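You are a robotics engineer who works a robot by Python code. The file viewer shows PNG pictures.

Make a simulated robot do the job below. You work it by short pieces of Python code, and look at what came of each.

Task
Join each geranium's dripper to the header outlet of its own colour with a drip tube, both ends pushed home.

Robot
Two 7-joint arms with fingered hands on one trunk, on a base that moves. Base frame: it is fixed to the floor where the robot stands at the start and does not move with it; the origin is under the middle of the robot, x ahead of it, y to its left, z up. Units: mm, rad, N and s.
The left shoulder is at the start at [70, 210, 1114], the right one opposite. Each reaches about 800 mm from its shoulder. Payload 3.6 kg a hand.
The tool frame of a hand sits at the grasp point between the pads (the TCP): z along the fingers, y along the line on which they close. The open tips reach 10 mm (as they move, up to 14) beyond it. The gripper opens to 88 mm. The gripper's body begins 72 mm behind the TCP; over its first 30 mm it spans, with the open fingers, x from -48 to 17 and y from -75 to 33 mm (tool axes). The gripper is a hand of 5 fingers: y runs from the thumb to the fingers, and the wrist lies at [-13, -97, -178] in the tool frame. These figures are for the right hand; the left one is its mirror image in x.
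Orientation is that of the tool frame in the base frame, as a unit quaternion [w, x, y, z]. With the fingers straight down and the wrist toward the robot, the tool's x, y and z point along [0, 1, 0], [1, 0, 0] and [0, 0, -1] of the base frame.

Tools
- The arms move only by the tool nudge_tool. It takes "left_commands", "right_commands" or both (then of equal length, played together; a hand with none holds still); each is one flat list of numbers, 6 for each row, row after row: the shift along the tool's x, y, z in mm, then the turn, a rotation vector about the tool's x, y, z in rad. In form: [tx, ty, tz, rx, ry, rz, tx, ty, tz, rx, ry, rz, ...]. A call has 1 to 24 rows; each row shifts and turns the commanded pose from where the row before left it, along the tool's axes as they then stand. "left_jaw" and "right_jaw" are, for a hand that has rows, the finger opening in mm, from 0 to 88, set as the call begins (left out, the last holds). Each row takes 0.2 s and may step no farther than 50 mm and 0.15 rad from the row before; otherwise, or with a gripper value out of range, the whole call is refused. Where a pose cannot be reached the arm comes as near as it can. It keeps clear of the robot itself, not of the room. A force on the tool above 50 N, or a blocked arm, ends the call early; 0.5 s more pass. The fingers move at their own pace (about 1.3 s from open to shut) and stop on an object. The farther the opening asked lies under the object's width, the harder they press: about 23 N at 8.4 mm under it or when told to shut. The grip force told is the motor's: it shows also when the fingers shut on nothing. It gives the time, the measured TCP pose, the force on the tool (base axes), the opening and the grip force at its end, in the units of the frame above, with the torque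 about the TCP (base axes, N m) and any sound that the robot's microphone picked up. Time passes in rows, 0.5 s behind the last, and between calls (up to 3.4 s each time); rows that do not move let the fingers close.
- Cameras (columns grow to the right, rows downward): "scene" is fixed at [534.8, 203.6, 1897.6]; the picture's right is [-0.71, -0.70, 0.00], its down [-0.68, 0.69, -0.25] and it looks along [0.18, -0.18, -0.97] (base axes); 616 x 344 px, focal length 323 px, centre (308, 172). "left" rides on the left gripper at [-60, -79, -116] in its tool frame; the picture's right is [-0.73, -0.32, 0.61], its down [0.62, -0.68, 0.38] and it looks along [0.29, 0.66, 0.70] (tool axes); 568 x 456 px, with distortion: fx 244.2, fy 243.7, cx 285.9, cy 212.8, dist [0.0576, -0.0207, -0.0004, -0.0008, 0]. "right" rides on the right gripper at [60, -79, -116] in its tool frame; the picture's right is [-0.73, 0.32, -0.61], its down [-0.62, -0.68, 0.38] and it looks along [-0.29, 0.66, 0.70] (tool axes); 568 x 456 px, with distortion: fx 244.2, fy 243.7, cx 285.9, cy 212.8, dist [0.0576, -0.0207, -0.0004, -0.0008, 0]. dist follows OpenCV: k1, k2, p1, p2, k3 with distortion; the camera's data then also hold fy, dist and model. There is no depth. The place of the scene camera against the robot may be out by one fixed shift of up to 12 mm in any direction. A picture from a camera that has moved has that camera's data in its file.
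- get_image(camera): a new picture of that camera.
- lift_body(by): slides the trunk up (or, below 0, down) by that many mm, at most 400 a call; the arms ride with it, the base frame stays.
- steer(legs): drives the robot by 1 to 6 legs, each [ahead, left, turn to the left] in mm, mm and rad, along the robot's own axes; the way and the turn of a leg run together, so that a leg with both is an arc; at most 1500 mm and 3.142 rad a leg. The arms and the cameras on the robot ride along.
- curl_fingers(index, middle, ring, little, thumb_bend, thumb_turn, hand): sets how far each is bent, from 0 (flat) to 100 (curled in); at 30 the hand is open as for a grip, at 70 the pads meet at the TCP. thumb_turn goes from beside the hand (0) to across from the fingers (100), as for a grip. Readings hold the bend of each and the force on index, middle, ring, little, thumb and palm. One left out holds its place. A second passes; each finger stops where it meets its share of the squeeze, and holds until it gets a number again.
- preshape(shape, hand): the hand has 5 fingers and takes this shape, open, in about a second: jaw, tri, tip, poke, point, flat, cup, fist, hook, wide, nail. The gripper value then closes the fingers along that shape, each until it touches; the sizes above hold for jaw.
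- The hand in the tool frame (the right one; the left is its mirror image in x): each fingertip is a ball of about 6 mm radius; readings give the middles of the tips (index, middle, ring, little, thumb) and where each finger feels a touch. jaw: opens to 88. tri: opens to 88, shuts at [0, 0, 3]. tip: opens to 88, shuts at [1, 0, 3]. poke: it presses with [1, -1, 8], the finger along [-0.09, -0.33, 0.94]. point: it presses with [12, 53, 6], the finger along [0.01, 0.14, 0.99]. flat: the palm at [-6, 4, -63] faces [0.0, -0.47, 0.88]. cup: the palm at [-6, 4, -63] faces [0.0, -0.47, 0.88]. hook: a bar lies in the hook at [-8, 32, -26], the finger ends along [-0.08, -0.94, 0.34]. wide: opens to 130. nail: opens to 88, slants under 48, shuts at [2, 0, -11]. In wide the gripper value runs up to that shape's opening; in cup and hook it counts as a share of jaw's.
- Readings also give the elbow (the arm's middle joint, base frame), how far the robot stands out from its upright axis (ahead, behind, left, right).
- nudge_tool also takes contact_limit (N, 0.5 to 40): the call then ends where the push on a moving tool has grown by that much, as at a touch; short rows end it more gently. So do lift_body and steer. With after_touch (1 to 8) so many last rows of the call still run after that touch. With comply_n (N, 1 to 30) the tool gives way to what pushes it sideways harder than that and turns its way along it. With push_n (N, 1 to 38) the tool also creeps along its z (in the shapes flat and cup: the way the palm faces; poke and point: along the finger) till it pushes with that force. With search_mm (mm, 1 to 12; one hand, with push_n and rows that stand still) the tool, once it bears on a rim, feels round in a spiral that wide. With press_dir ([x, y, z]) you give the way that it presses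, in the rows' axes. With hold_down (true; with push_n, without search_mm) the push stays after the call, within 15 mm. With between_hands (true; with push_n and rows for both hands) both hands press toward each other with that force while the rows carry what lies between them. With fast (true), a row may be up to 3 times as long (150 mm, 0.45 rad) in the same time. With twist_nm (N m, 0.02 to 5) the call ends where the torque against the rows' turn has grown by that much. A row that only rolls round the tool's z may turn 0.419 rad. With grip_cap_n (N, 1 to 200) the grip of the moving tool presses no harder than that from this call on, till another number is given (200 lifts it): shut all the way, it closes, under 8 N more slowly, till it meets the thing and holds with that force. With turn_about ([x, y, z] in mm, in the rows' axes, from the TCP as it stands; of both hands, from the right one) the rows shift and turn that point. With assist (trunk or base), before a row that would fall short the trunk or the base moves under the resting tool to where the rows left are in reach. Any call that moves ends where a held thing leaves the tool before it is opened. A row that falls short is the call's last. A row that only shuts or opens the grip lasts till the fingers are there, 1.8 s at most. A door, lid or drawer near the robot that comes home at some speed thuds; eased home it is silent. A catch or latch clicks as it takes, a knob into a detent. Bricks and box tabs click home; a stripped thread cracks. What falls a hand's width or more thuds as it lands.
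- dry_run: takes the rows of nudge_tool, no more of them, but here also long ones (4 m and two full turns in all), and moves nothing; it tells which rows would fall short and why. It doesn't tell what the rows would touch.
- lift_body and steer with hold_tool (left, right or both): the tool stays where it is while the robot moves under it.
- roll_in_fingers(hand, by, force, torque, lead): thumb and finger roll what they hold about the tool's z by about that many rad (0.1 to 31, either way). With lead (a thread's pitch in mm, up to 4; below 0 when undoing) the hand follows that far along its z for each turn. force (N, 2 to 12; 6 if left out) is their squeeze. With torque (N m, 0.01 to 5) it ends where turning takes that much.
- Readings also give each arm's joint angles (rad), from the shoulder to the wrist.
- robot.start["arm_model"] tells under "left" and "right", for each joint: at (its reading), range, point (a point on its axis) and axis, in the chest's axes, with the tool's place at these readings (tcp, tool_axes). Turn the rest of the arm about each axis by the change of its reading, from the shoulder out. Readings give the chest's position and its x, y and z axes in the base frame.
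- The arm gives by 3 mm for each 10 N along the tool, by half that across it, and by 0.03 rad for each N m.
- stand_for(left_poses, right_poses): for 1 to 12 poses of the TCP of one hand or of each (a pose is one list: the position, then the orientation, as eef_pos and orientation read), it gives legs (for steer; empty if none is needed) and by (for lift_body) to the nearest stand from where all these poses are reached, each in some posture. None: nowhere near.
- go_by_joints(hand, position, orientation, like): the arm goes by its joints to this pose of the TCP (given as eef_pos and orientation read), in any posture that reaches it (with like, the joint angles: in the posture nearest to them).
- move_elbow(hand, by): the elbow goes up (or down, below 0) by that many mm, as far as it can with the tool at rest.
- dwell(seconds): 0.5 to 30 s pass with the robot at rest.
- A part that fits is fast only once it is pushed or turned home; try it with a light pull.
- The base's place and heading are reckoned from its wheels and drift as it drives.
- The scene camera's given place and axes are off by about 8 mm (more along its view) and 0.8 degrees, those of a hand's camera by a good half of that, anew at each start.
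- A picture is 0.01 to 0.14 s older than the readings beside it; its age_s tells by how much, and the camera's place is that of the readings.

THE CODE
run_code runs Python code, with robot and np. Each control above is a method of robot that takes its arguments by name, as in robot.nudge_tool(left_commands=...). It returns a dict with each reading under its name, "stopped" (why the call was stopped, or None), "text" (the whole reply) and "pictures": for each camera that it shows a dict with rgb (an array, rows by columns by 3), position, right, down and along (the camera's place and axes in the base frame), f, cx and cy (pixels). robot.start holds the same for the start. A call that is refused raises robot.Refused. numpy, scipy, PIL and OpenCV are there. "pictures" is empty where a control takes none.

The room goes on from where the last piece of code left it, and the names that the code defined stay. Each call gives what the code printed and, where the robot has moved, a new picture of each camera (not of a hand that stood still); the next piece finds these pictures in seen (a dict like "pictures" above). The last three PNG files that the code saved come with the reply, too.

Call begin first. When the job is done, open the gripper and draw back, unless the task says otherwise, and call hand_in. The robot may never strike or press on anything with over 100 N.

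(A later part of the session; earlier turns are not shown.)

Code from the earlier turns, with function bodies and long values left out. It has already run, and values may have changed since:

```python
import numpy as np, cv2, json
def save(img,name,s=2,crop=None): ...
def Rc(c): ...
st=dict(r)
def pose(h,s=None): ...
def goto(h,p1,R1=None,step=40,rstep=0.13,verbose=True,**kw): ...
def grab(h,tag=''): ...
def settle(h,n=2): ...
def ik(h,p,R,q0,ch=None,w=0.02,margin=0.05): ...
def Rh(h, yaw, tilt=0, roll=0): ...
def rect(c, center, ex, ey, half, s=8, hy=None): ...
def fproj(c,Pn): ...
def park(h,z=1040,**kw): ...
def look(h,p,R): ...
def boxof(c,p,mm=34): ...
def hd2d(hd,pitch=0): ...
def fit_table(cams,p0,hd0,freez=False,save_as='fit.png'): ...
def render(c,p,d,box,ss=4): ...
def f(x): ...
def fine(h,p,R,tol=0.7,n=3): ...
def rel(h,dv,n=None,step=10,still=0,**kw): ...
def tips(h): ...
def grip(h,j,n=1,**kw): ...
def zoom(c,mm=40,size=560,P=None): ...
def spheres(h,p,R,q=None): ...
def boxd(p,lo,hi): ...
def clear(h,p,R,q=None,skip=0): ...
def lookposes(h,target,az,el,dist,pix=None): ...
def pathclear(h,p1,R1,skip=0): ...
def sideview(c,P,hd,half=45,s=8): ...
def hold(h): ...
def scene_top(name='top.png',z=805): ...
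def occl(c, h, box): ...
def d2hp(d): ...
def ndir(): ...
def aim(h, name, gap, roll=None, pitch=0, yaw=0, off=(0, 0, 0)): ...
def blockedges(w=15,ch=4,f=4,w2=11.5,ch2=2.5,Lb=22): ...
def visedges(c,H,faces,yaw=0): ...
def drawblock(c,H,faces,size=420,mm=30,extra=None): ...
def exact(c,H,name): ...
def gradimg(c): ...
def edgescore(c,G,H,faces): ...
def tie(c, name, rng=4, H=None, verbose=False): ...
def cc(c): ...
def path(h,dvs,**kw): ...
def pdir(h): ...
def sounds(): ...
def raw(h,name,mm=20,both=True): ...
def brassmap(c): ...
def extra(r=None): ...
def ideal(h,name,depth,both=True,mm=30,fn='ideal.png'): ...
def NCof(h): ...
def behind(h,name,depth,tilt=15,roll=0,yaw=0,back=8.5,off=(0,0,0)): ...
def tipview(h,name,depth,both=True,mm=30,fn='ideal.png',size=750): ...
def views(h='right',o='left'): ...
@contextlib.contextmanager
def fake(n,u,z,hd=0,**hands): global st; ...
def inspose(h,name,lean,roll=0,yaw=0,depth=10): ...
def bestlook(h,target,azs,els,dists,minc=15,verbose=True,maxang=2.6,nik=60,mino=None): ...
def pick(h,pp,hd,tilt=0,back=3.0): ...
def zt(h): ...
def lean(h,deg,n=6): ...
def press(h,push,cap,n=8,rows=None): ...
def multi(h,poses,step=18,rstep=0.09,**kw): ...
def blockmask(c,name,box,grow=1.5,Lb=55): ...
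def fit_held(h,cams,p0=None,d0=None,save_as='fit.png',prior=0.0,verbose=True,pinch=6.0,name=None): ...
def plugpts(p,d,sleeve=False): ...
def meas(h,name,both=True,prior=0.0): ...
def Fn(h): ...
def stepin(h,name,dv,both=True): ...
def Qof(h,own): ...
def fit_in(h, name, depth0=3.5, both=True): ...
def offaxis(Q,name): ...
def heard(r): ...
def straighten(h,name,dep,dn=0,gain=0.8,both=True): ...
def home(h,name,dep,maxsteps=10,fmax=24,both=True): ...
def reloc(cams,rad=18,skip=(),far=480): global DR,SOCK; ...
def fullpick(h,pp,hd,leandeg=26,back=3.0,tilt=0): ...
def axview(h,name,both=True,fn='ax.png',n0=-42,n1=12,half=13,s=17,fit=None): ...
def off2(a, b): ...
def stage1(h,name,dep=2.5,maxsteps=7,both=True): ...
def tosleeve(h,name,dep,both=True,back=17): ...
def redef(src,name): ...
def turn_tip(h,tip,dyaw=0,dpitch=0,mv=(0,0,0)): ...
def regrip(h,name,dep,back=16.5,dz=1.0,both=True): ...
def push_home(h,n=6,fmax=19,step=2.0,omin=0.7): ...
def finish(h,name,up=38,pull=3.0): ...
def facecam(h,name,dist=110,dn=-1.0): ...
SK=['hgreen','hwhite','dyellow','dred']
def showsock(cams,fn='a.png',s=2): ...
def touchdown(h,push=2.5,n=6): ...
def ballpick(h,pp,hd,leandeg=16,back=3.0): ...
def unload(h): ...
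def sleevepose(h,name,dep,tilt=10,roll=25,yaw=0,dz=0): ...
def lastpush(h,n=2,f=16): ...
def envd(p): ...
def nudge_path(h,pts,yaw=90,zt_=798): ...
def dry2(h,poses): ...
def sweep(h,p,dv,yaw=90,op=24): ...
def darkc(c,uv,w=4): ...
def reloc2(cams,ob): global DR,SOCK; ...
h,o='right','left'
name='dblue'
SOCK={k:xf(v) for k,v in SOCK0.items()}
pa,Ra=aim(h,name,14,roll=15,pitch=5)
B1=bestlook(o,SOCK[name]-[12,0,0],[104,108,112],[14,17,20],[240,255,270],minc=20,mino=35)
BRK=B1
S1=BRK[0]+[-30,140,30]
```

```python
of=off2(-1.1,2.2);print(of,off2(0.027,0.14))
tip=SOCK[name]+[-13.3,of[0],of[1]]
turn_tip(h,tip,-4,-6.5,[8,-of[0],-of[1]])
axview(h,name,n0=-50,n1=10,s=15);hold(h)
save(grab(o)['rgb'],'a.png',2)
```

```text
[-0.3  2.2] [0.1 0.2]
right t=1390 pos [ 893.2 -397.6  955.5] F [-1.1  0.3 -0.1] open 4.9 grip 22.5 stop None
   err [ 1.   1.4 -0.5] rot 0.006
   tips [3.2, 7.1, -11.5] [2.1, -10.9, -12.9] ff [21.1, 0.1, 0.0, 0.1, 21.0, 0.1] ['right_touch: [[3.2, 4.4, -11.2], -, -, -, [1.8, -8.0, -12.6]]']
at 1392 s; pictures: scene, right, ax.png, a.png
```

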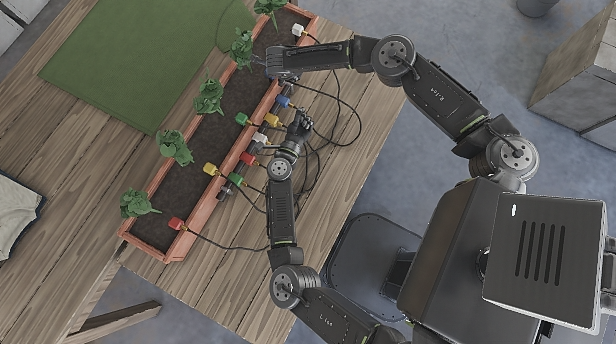

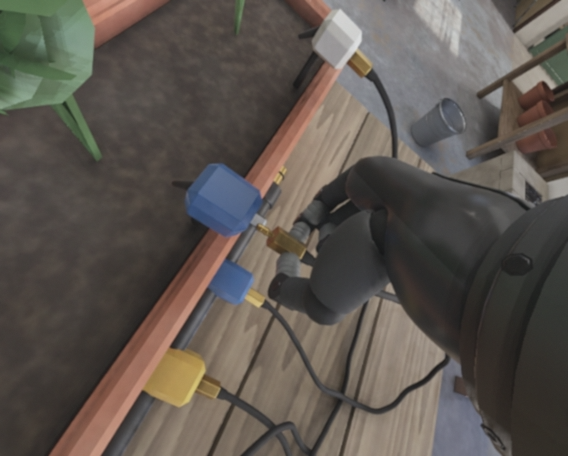

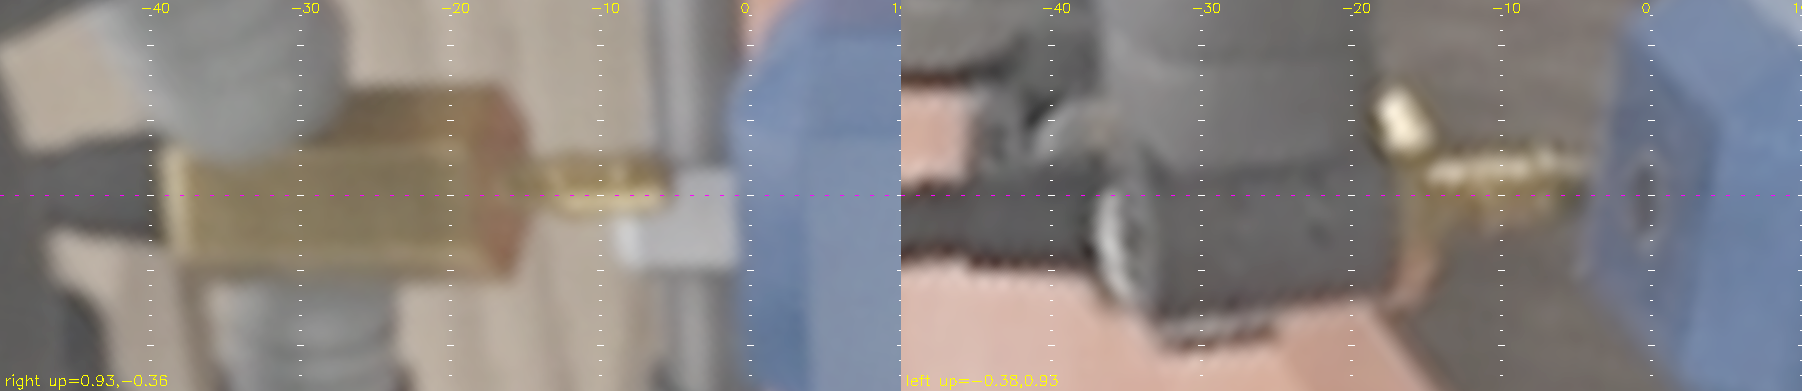

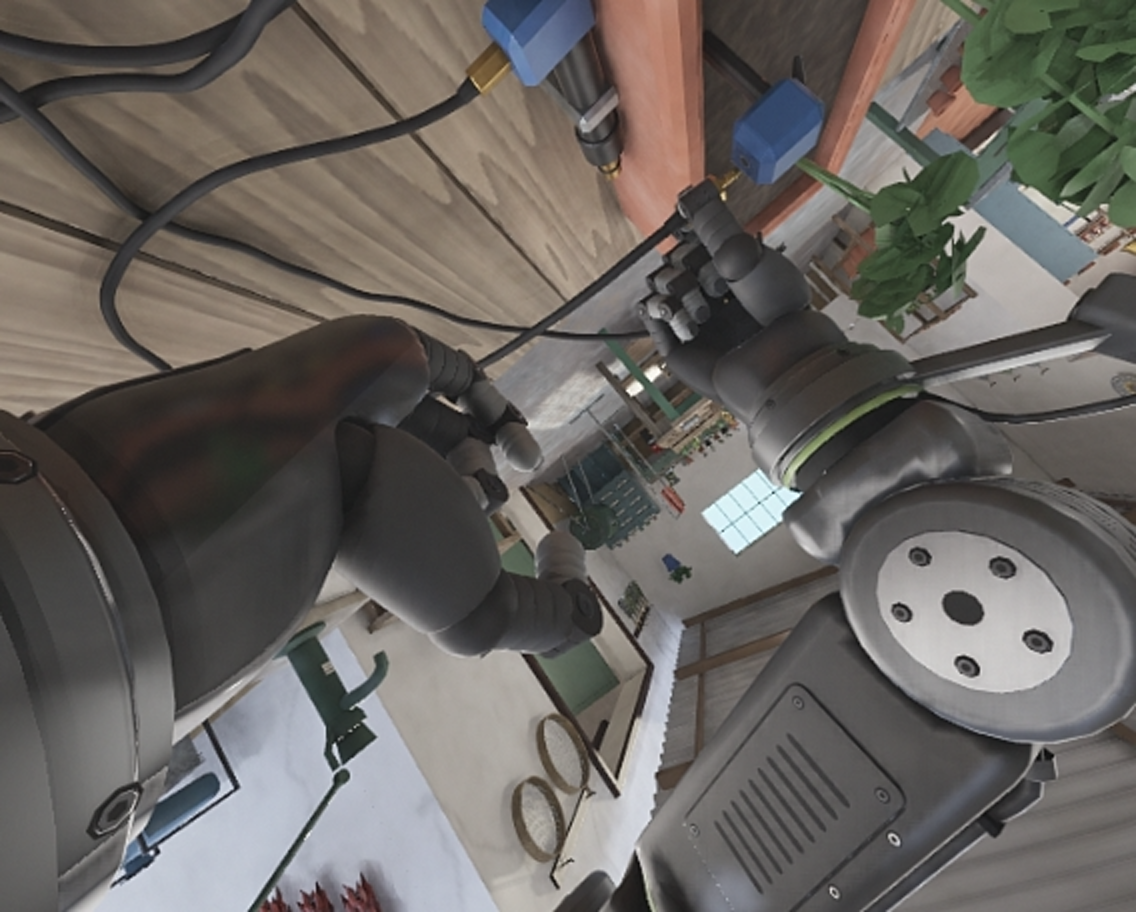

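```python
of=off2(0.75,1.05);print(of)
path(h,[[0.8,-of[0]/2,-of[1]/2]]*2+[[0,0,0]]*3)
axview(h,name,n0=-50,n1=10,s=15)
```

```text
[1.5 1.7]
right t=1393 pos [ 894.3 -399.7  953.3] F [ 0.2  0.2 -0.3] open 4.9 grip 22.7 stop None
at 1393 s; pictures: scene, ax.png
```

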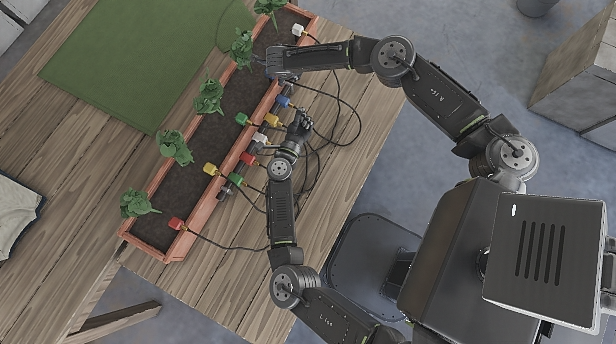

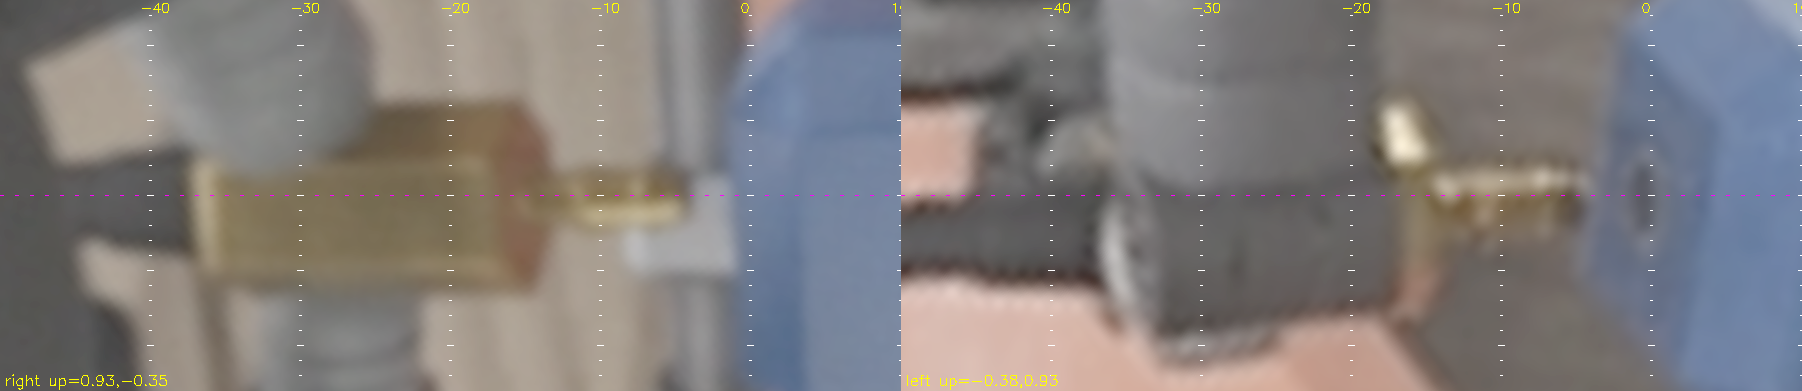

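```python
r=path(h,[[0.5,0.05,0.05]]*2+[[1,0,0]]*6+[[0,0,0]]*2,contact_limit=5);print(Fn(h),heard(r))
axview(h,name,n0=-50,n1=10,s=15)
```

```text
right t=1396 pos [ 900.9 -399.2  956.3] F [-3.3  0.2 -0.3] open 4.8 grip 23.4 stop None
[-3.6 -0.2 -0.4] []
at 1396 s; pictures: scene, right, ax.png
```

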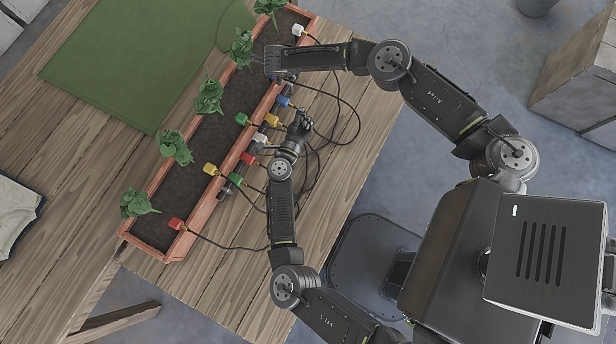

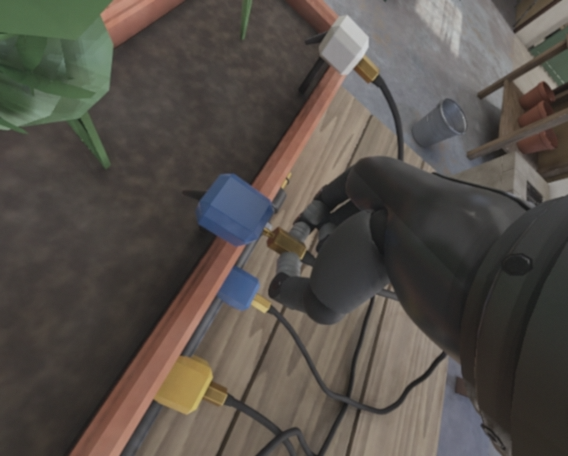

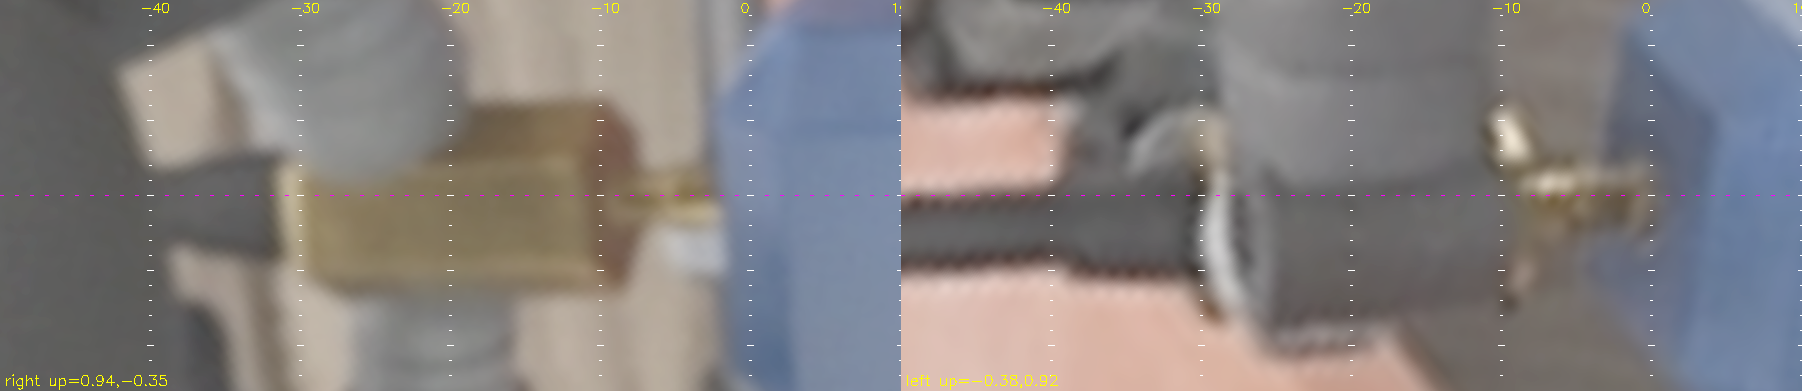

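```python
of=off2(-0.6,-1.3);print(of)
for mv in [[1.0,-of[0],-of[1]],[2,0,0],[2,0,0]]:
    st.pop(h+'_mean force',None)
    r=path(h,[np.array(mv)/2]*2+[[0,0,0]]*2);print(Fn(h),heard(r))
    if np.hypot(*Fn(h)[1:])>5: break
axview(h,name,n0=-50,n1=10,s=15)
```

```text
[-1.4 -2. ]
right t=1397 pos [ 902.5 -398.5  956.4] F [-4.1 -0.7 -0.2] open 5.0 grip 23.0 stop None
[-4.6 -0.5 -0.8] []
right t=1398 pos [ 903.5 -399.3  958. ] F [-5.1 -1.9 -1.8] open 4.8 grip 22.9 stop None
[-5.9 -0.7 -1.2] []
right t=1398 pos [ 903.5 -398.7  956.8] F [-8.2 -2.2 -1.7] open 4.8 grip 23.4 stop None
[-7.8 -1.2 -1.2] []
at 1399 s; pictures: scene, right, ax.png
```

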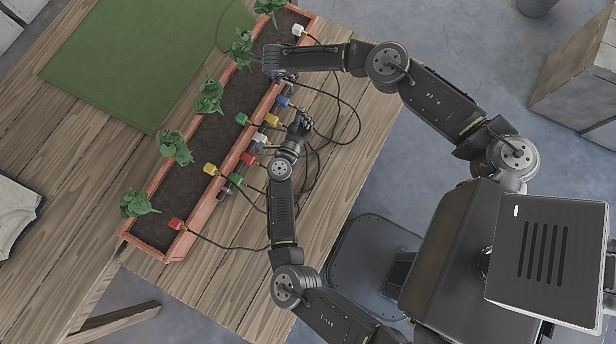

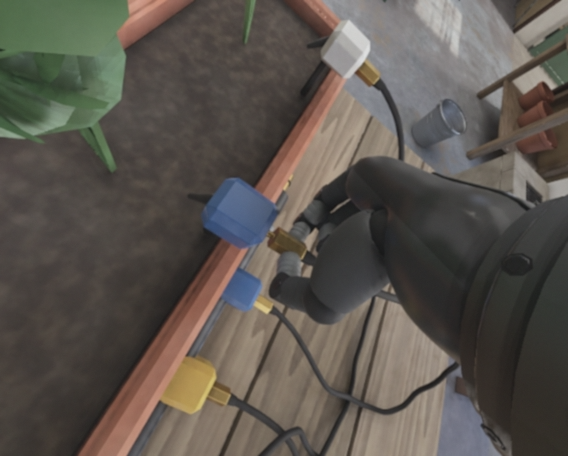

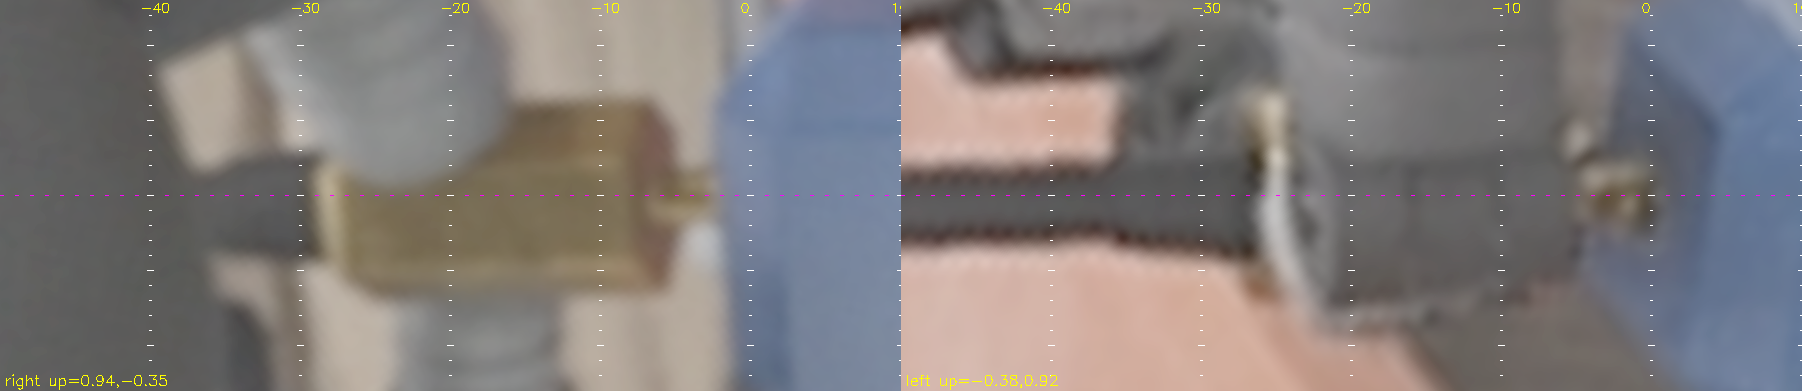

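```python
for mv in [[2,0.4,0.3],[2,0,0]]:
    st.pop(h+'_mean force',None)
    r=path(h,[np.array(mv)/2]*2+[[0,0,0]]*2);print(Fn(h),heard(r))
    if np.hypot(*Fn(h)[1:])>5: break
axview(h,name,n0=-50,n1=10,s=15)
```

```text
right t=1400 pos [ 905.1 -399.2  957.4] F [-10.1  -2.   -1.9] open 4.7 grip 23.0 stop None
[-9.6 -1.1 -1.6] []
right t=1400 pos [ 906.3 -399.1  957.3] F [-13.5  -1.6  -1.4] open 4.7 grip 22.9 stop None
[-12.4  -2.2  -1.8] []
at 1400 s; pictures: scene, ax.png
```

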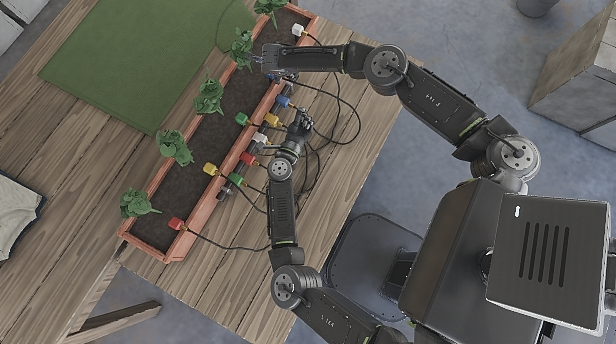

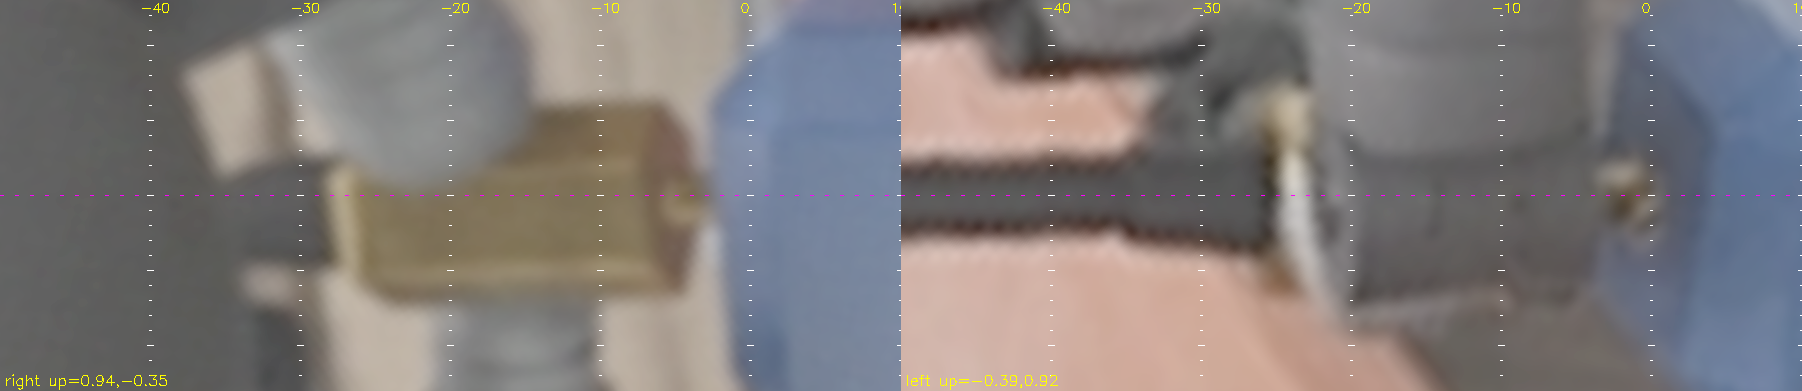

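```python
st.pop(h+'_mean force',None)
r=path(h,[np.array([1.8,0.8,0])/2]*2+[[0,0,0]]*2);print(Fn(h),heard(r))
axview(h,name,n0=-48,n1=6);a=axview.img
unload(h)
grip(h,17,n=1,grip_cap_n=200)
ps,Rs=sleevepose(h,name,5.5,10,17)
print(ps,pose(h)[0],clear(h,ps,Rs,ik(h,ps,Rs,np.array(st[h+'_joint angles']))[0]))
goto(h,ps,Rs,step=6,rstep=0.05);settle(h,3)
axview(h,name,n0=-48,n1=6);save(np.vstack([a,axview.img]),'ax.png',1)
```

```text
right t=1402 pos [ 911.8 -397.7  956.7] F [-6.9  0.7 -1.8] open 4.5 grip 23.5 stop None
[-7.7 -1.1 -1.1] []
right t=1403 pos [ 909.9 -398.2  957.9] F [ 1.4  0.2 -0.5] open 4.2 grip 23.1 stop None
right t=1405 pos [ 908.8 -398.2  957.8] F [0.3 0.5 0.4] open 17.6 grip 0.0 stop None
   tips [2.3, 15.2, -9.8] [2.1, -15.1, -12.0] ff [0.0, 0.0, 0.1, 0.1, 0.0, 0.0]
[ 892.7 -398.4  958.5] [ 908.8 -398.2  957.8] (np.float64(11.422515483442112), np.float64(47.00905917974046))
right t=1407 pos [ 893.1 -396.9  959.5] F [0.7 0.3 1.4] open 17.6 grip 0.0 stop None
   err [0.4 1.5 1. ] rot 0.007
at 1407 s; pictures: scene, right, ax.png
```

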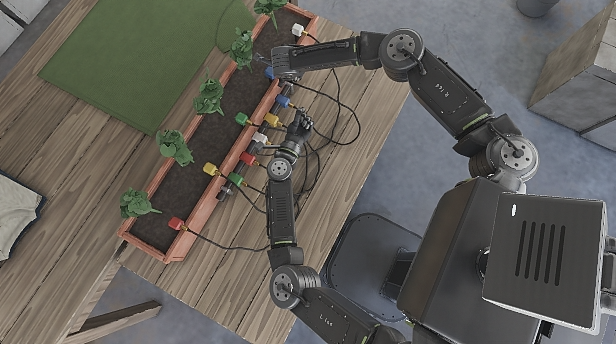

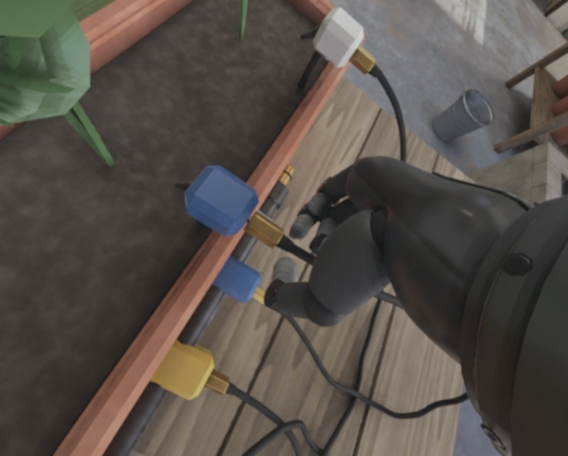

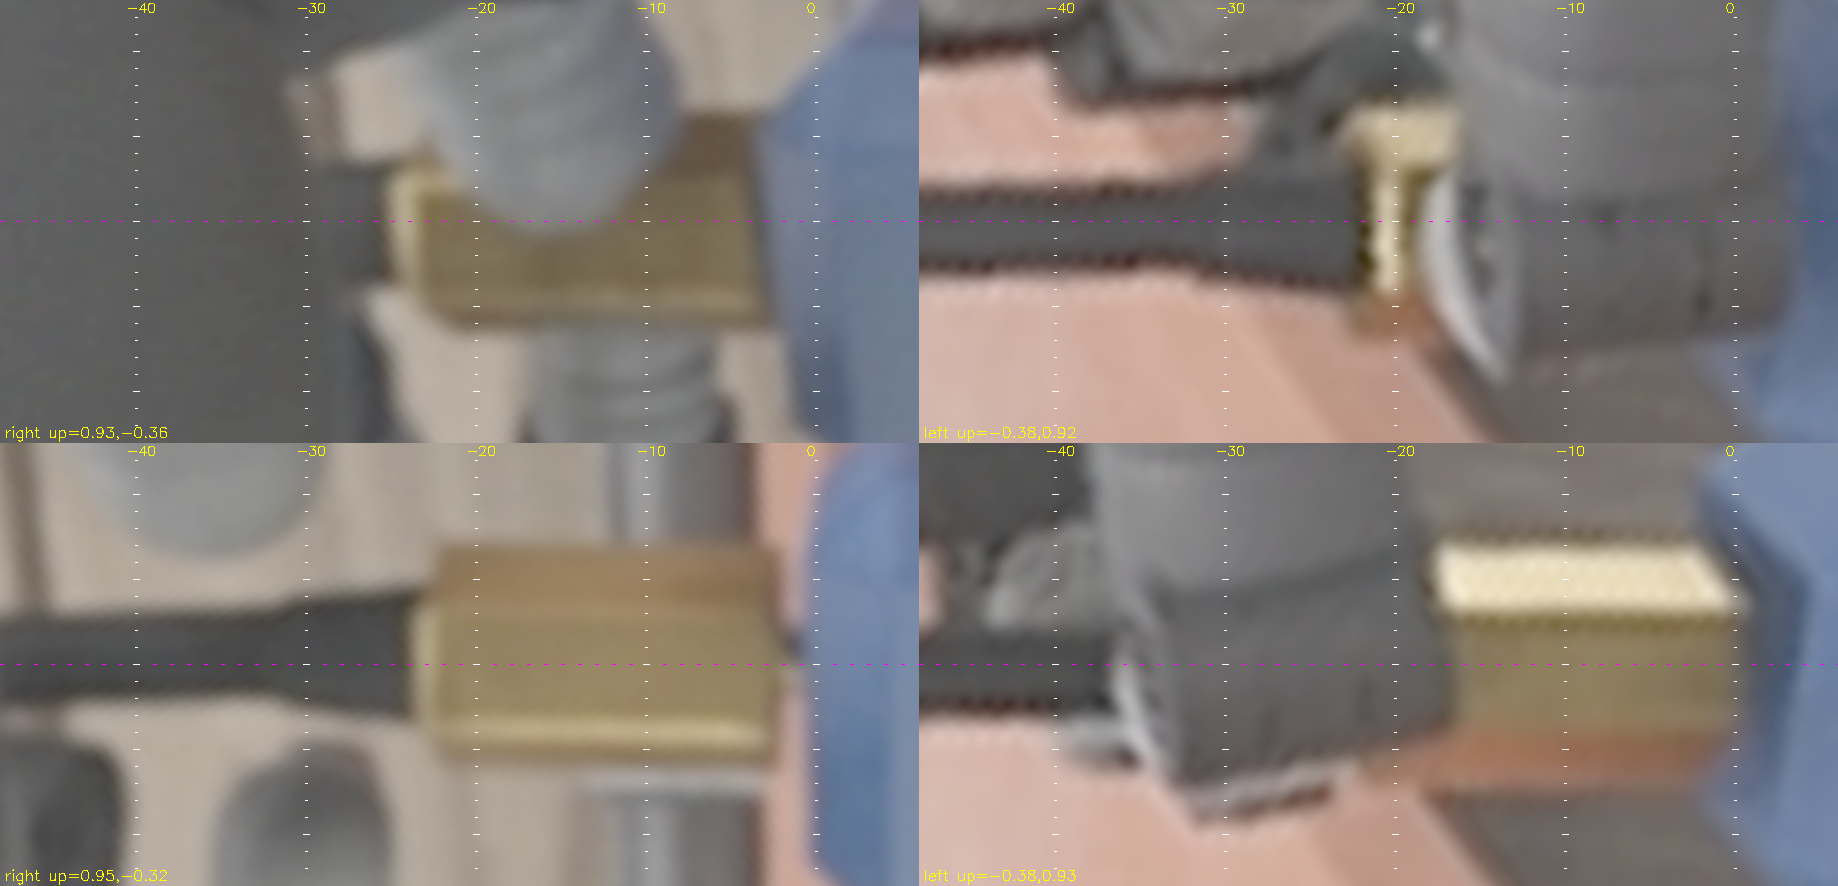

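```python
of=off2(-0.9,2.4);print(of)
path(h,[[0.5,of[0]/2,of[1]/2]]*2+[[0,0,0]]*3)
axview(h,name,n0=-48,n1=6);a=axview.img
grip(h,0,n=5,grip_cap_n=5);grip(h,0,n=4,grip_cap_n=13);hold(h);print(Fn(h))
axview(h,name,n0=-48,n1=6);save(np.vstack([a,axview.img]),'ax.png',1)
```

```text
[-0.1  2.6]
right t=1408 pos [ 893.9 -396.3  960.9] F [ 0.7 -0.4  0.2] open 17.6 grip 0.1 stop None
right t=1411 pos [ 893.9 -396.6  960.7] F [-0.4 -1.3  0.6] open 2.5 grip 4.6 stop None
   tips [4.0, 6.0, -10.7] [2.1, -10.0, -11.3] ff [3.9, 0.1, 0.1, 0.0, 2.3, 0.0]
right t=1412 pos [ 893.6 -396.8  960.9] F [-1.5 -0.3  0.2] open 1.5 grip 12.9 stop None
   tips [3.8, 6.5, -9.4] [2.0, -8.7, -10.7] ff [7.4, 0.0, 0.1, 0.0, 4.7, 0.0]
   tips [3.8, 6.5, -9.4] [2.0, -8.7, -10.7] ff [7.4, 0.0, 0.1, 0.0, 4.7, 0.0] ['right_touch: [[4.1, 2.2, -9.0], -, -, -, [3.2, -5.5, -9.5]]']
[-1.4 -1.4 -0.1]
at 1412 s; pictures: scene, right, ax.png
```

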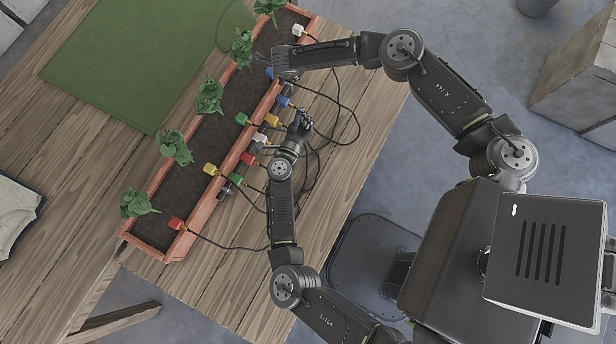

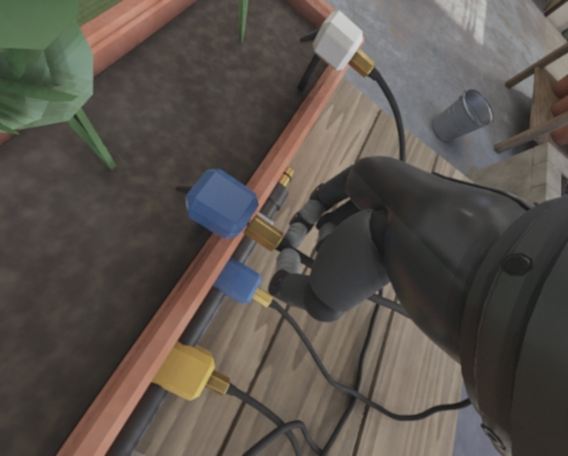

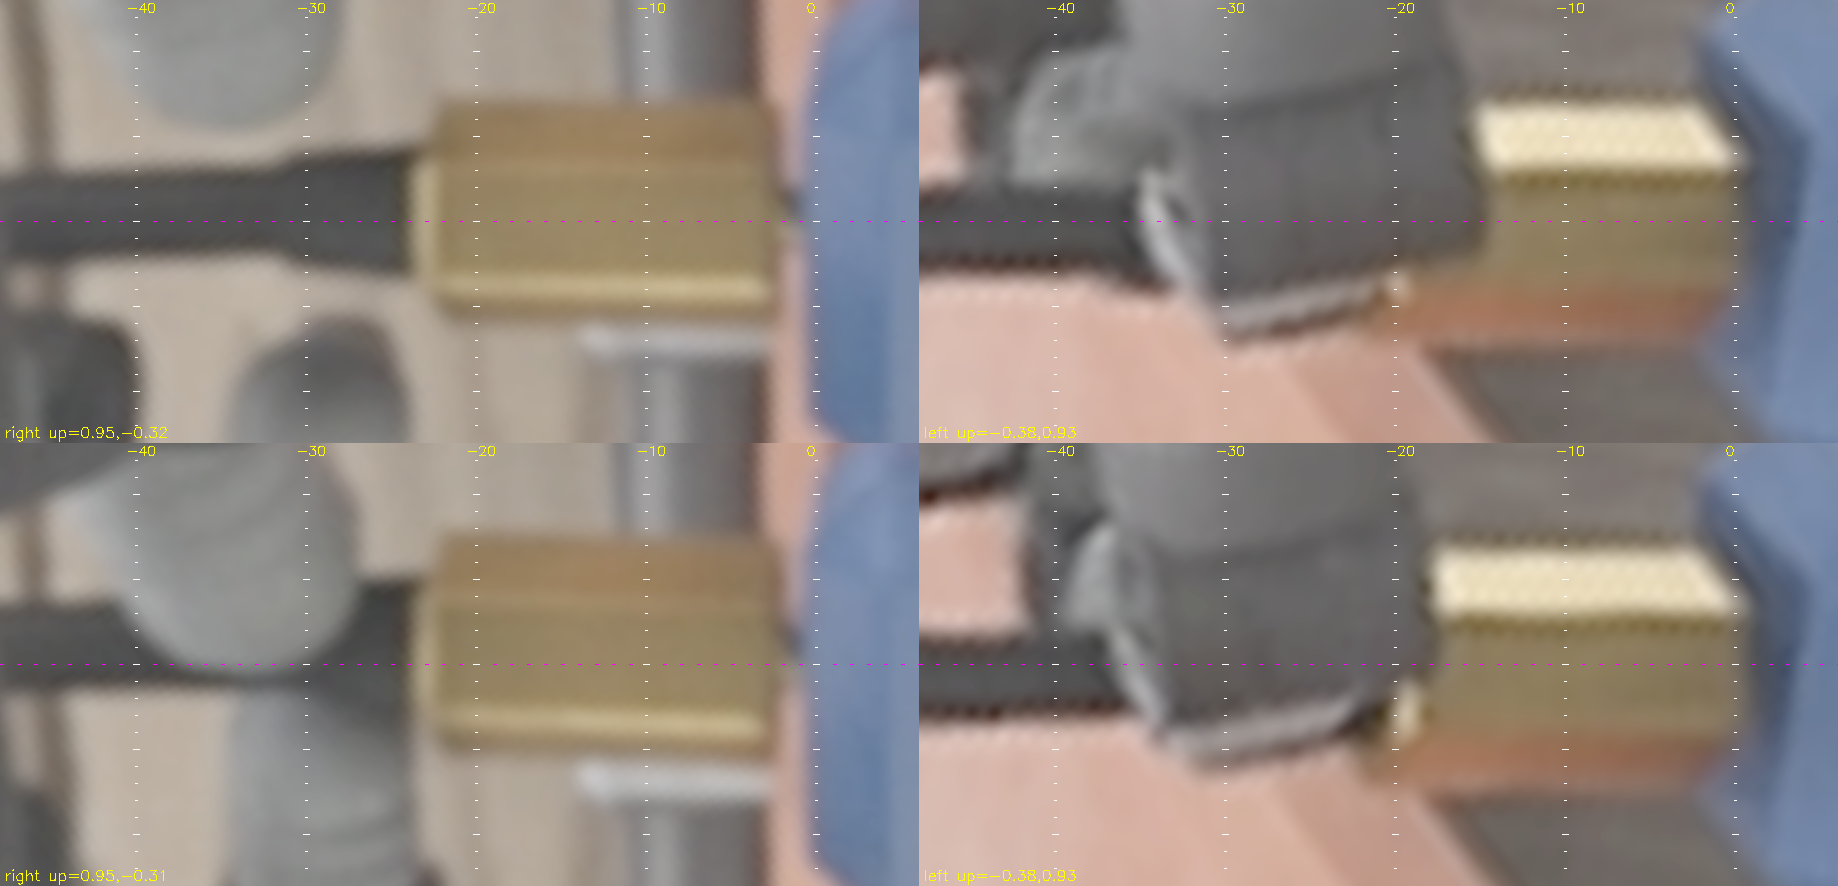

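```python
of=off2(-1.0,0.4);print(of)
path(h,[[0.5,of[0]/2,of[1]/2]]*2+[[0,0,0]]*2)
sn=push_home(h,7);print(sn)
axview(h,name,n0=-48,n1=6)
```

```text
[-1.1  0. ]
right t=1413 pos [ 894.1 -398.6  959.9] F [-3.   0.5 -0.5] open 1.4 grip 13.2 stop None
right t=1414 pos [ 894.7 -398.7  961.5] F [-6.3 -0.7 -0.4] open 1.2 grip 13.3 stop None
   F [-5.9 -0.7  0.1] []
right t=1415 pos [ 895.8 -398.9  960.7] F [-11.2  -0.2  -0.6] open 1.2 grip 13.3 stop None
   F [-10.8  -0.2  -0.1] []
right t=1416 pos [ 896.5 -398.1  961. ] F [-12.6  -1.7  -1. ] open 1.1 grip 13.0 stop None
   F [-11.6  -1.3  -0.2] ['heard: snap']
right t=1417 pos [ 899.5 -399.2  961.1] F [-12.   -1.9   0.3] open 1.0 grip 12.6 stop None
   F [-12.1  -2.2   0.4] []
True
at 1417 s; pictures: scene, right, ax.png
```

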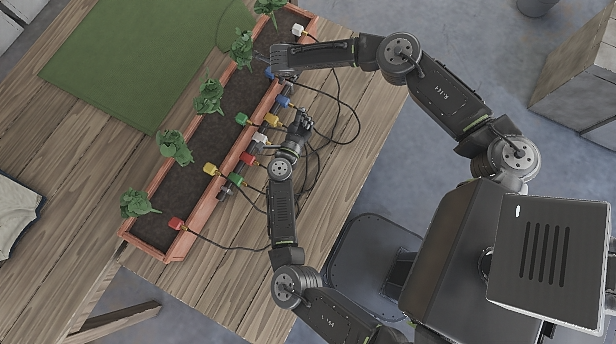

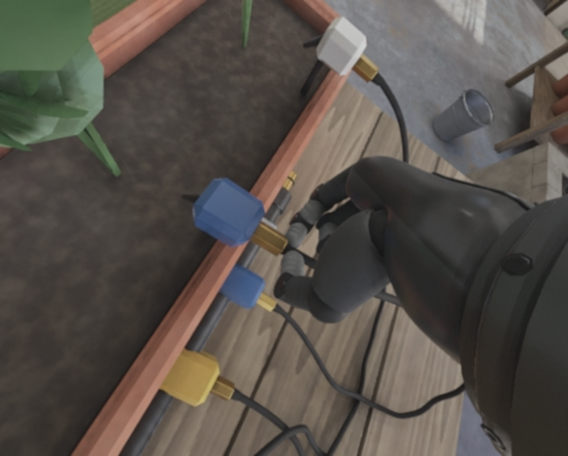

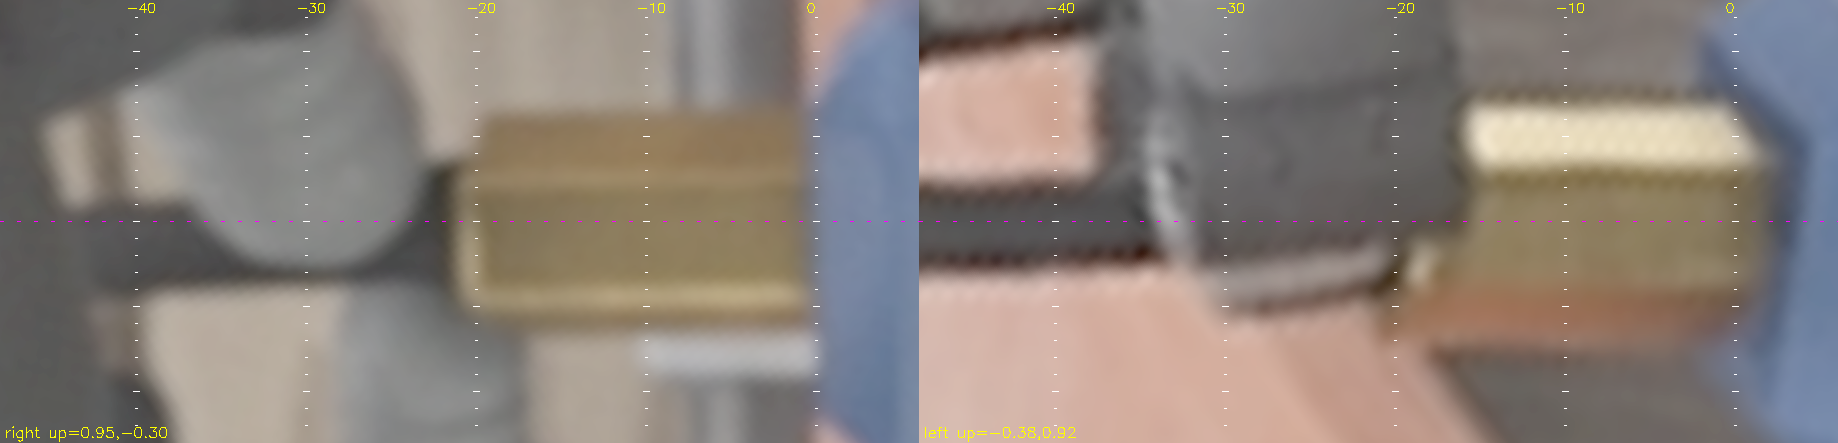

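```python
lastpush(h)
finish(h,name)
```

```text
right t=1418 pos [ 899.6 -398.7  960.8] F [-15.3  -1.8   0.5] open 1.0 grip 13.4 stop None
[-14.3  -2.2   0.7] []
right t=1418 pos [ 900.2 -399.5  960.7] F [-22.4  -2.2   0.4] open 1.3 grip 12.7 stop None
[-20.9  -2.2   0.2] []
right t=1419 pos [ 900.5 -399.2  960.4] F [-8.4 -2.  -0.5] open 1.3 grip 13.0 stop None
[-9.5 -1.9  0.4] []
right t=1420 pos [ 897.1 -398.2  961.9] F [ 2.9 -0.4  0.8] open 1.0 grip 12.6 stop None
[ 1.9 -0.7  0.1] []
right t=1421 pos [ 896.8 -400.   961.4] F [ 5.4 -0.   0.3] open 0.9 grip 13.1 stop None
[ 5.2 -0.2  0.5] []
right t=1424 pos [ 896.9 -399.7  961.7] F [ 0.2 -0.5  0.4] open 26.4 grip 0.1 stop None
   tips [1.8, 18.8, -10.0] [1.2, -20.1, -11.3] ff [0.0, 0.1, 0.0, 0.0, 0.0, 0.0]
right t=1424 pos [ 889.1 -399.9  960.4] F [-0.2 -0.  -0.1] open 26.4 grip 0.0 stop None
at 1424 s; pictures: scene, right, ax.png
```

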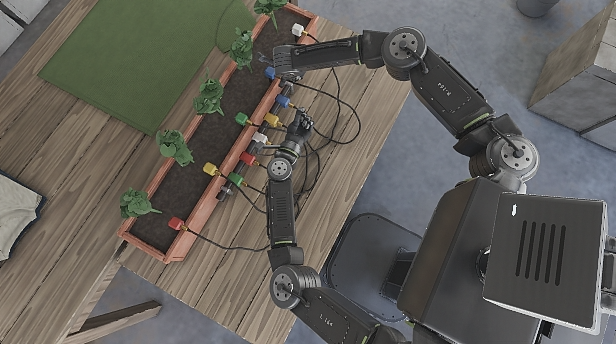

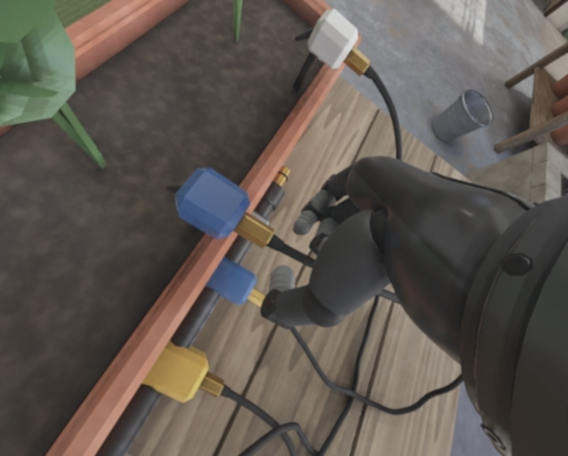

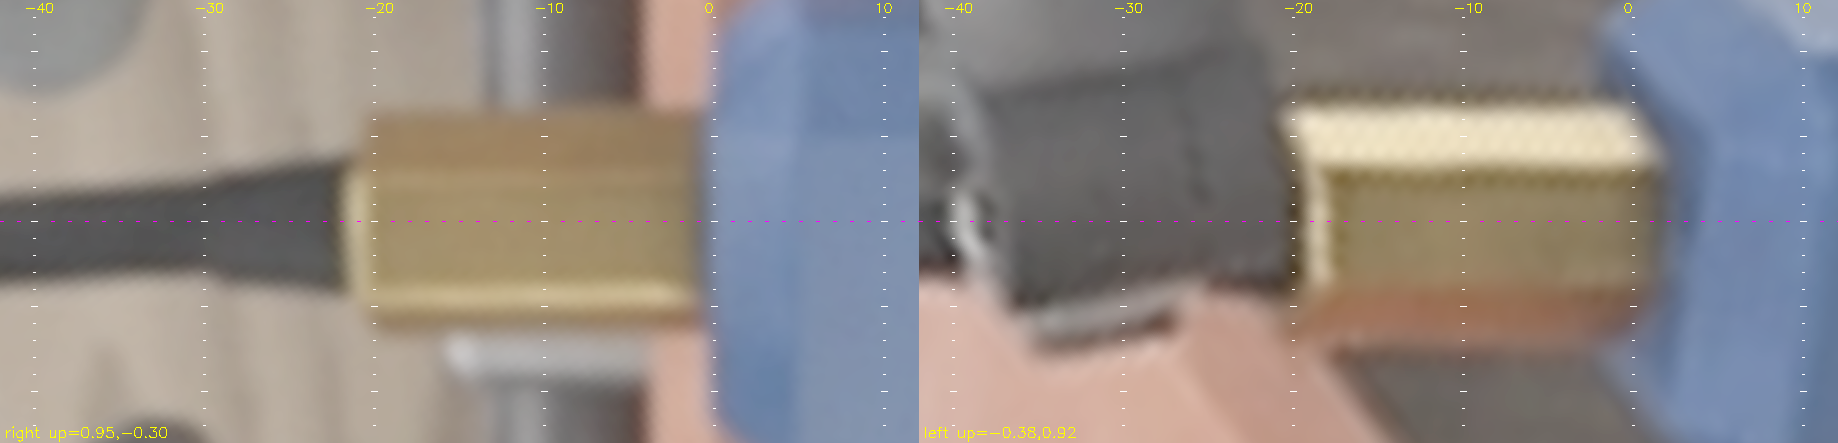

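```python
SK.append(name)
goto(o,S1,BRK[1],step=25)
rel(h,[-22,10,38]);rel(h,[-60,0,30])
print(pathclear(o,np.array([730,150,1040.]),Rh(o,85,20,-10)))
park(o)
```

```text
left t=1426 pos [ 747.8 -175.2 1079.8] F [ 0.1 -0.7  0.2] open 26.9 grip 0.0 stop None
   err [ 0.1 -2.3 -0.7] rot 0.007
right t=1428 pos [ 867.7 -389.  1000.3] F [-1.6 -0.1 -0.4] open 26.4 grip 0.1 stop None
right t=1430 pos [ 808.2 -390.  1028.8] F [ 0.   0.1 -0.2] open 26.4 grip 0.0 stop None
[ 75.6 177.   -0. ]
left t=1434 pos [ 728.7  147.2 1043. ] F [ 0.1 -0.3  0.3] open 26.9 grip 0.0 stop None
   err [-0.9 -1.7  3. ] rot 0.002
at 1434 s; pictures: scene, right, left
```

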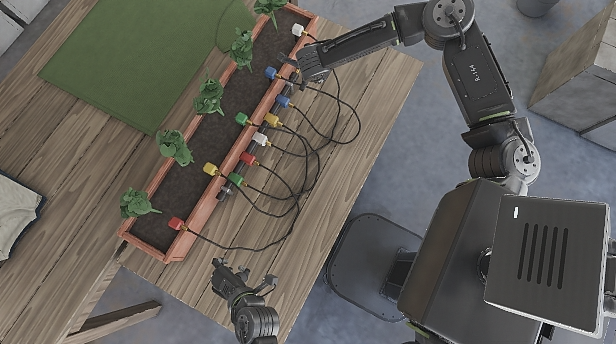

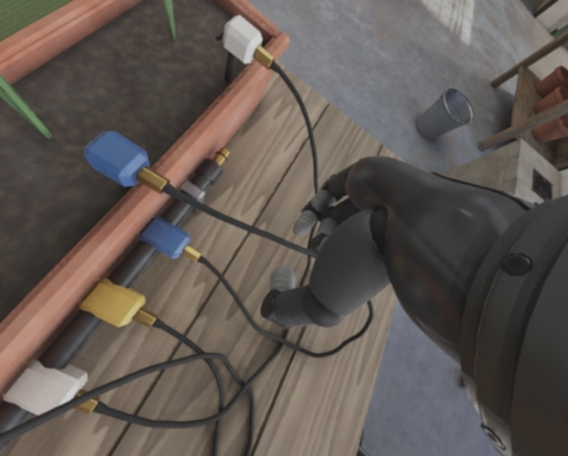

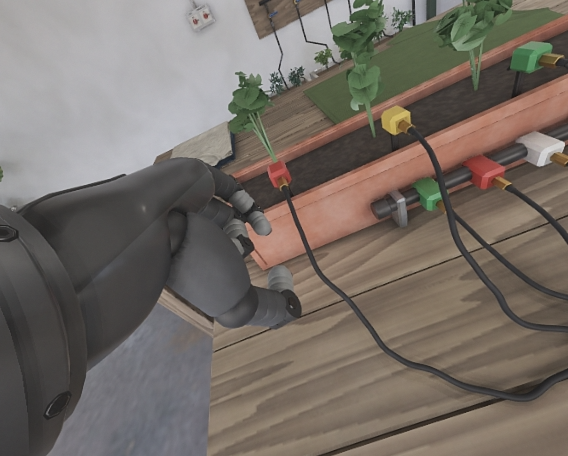

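```python
Rr=Rh('right',0,0,25);Rl_=Rh('left',0,0,25)
P=[('right',[815,-520,1025],Rr),('right',[815,-380,1025],Rr),('right',[815,-260,1025],Rr)]
for k,p,R in P: print(k,p,dry2(k,[(p,R)]),pathclear(k,np.array(p,float),R))
for p in [[815,220,1025],[815,60,1025],[815,-20,1025]]: print(p,dry2('left',[(p,Rl_)]),pathclear('left',np.array(p,float),Rl_))
```

```text
right [815, -520, 1025] every row is in reach [ 43.9 413.   -0. ]
right [815, -380, 1025] every row is in reach [ 39.3 399.8  -0. ]
right [815, -260, 1025] every row is in reach [ 45.4 319.8  -0. ]
[815, 220, 1025] every row is in reach [ 68.4 373.   -0. ]
[815, 60, 1025] every row is in reach [ 64.  274.6  -0. ]
[815, -20, 1025] every row is in reach [ 39.8 195.   -0. ]
at 1434 s; pictures: scene
```

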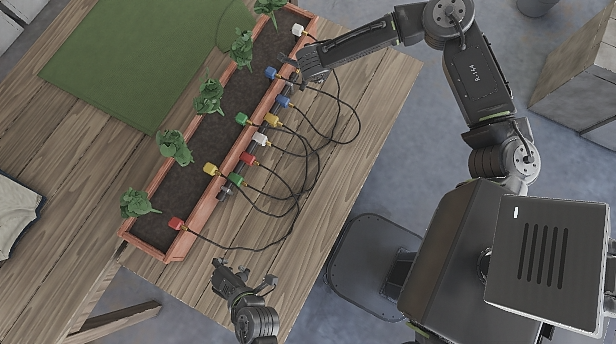

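```python
CAMS=[]
for k,p,R in P: CAMS.append(look(k,p,R))
park('right')
goto('right',[740,-420,1040],pose('right')[1])
for p in [[815,220,1025],[815,60,1025],[815,-60,1025]]:
    print(pathclear('left',np.array(p,float),Rl_))
    CAMS.append(look('left',p,Rl_))
def crop(c,nm,s=9):
    H=SOCK[nm];nd=ndir()
    c=tie(c,nm,rng=5);v=c['position']-(H-10*nd);v/=np.linalg.norm(v);e=np.cross(v,nd);e/=np.linalg.norm(e)
    if e[1]<0:e=-e
    im=rect(c,H-10*nd,nd,e,28,s=s,hy=14);im=(255*(im/255.)**0.7).astype(np.uint8)
    for nn in [-20,0]:
        x=int((nn+38)*s);cv2.line(im,(x,0),(x,25),(255,0,255),1);cv2.line(im,(x,im.shape[0]-25),(x,im.shape[0]),(255,0,255),1)
    cv2.putText(im,nm+' '+c['hand']+' d=%.0f'%np.linalg.norm(c['position']-H),(4,14),0,0.5,(255,255,0),1)
    return im
def score(c,nm):
    k=cc(c);H=SOCK[nm]-[10,0,0];uv=fproj(k,H)[0]
    if ((H-k['position'])@Rc(k))[2]<30: return 1e9
    x=uv[0] if k['hand']=='right' else 568-uv[0]
    if not(25<uv[0]<543 and 25<uv[1]<430): return 1e9
    if x>255 and uv[1]>145: return 1e9
    return np.linalg.norm(H-k['position'])
rows=[]
for col in ['red','yellow','green','blue','white']:
    rows.append(np.hstack([crop(min(CAMS,key=lambda c:score(c,t+col)),t+col) for t in 'hd']))
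save(np.vstack(rows),'chk.png',1)
save(np.vstack([np.hstack([c['rgb'] for c in CAMS[:3]]),np.hstack([c['rgb'] for c in CAMS[3:]])]),'a.png',1)
```

```text
right t=1444 pos [ 730.4 -313.4 1038.5] F [-0.7  0.1 -0.4] open 26.4 grip 0.3 stop None
   err [ 1.2 -2.3 -1.5] rot 0.004
right t=1445 pos [ 738.4 -421.4 1038.6] F [ 0.1 -0.8 -0.1] open 26.4 grip 0.1 stop None
   err [-1.6 -1.4 -1.4] rot 0.004
[ 68.1 441.   -0. ]
[ 39.  383.6  -0. ]
[ 38.7 276.6  -0. ]
at 1453 s; pictures: scene, right, left, chk.png, a.png
```

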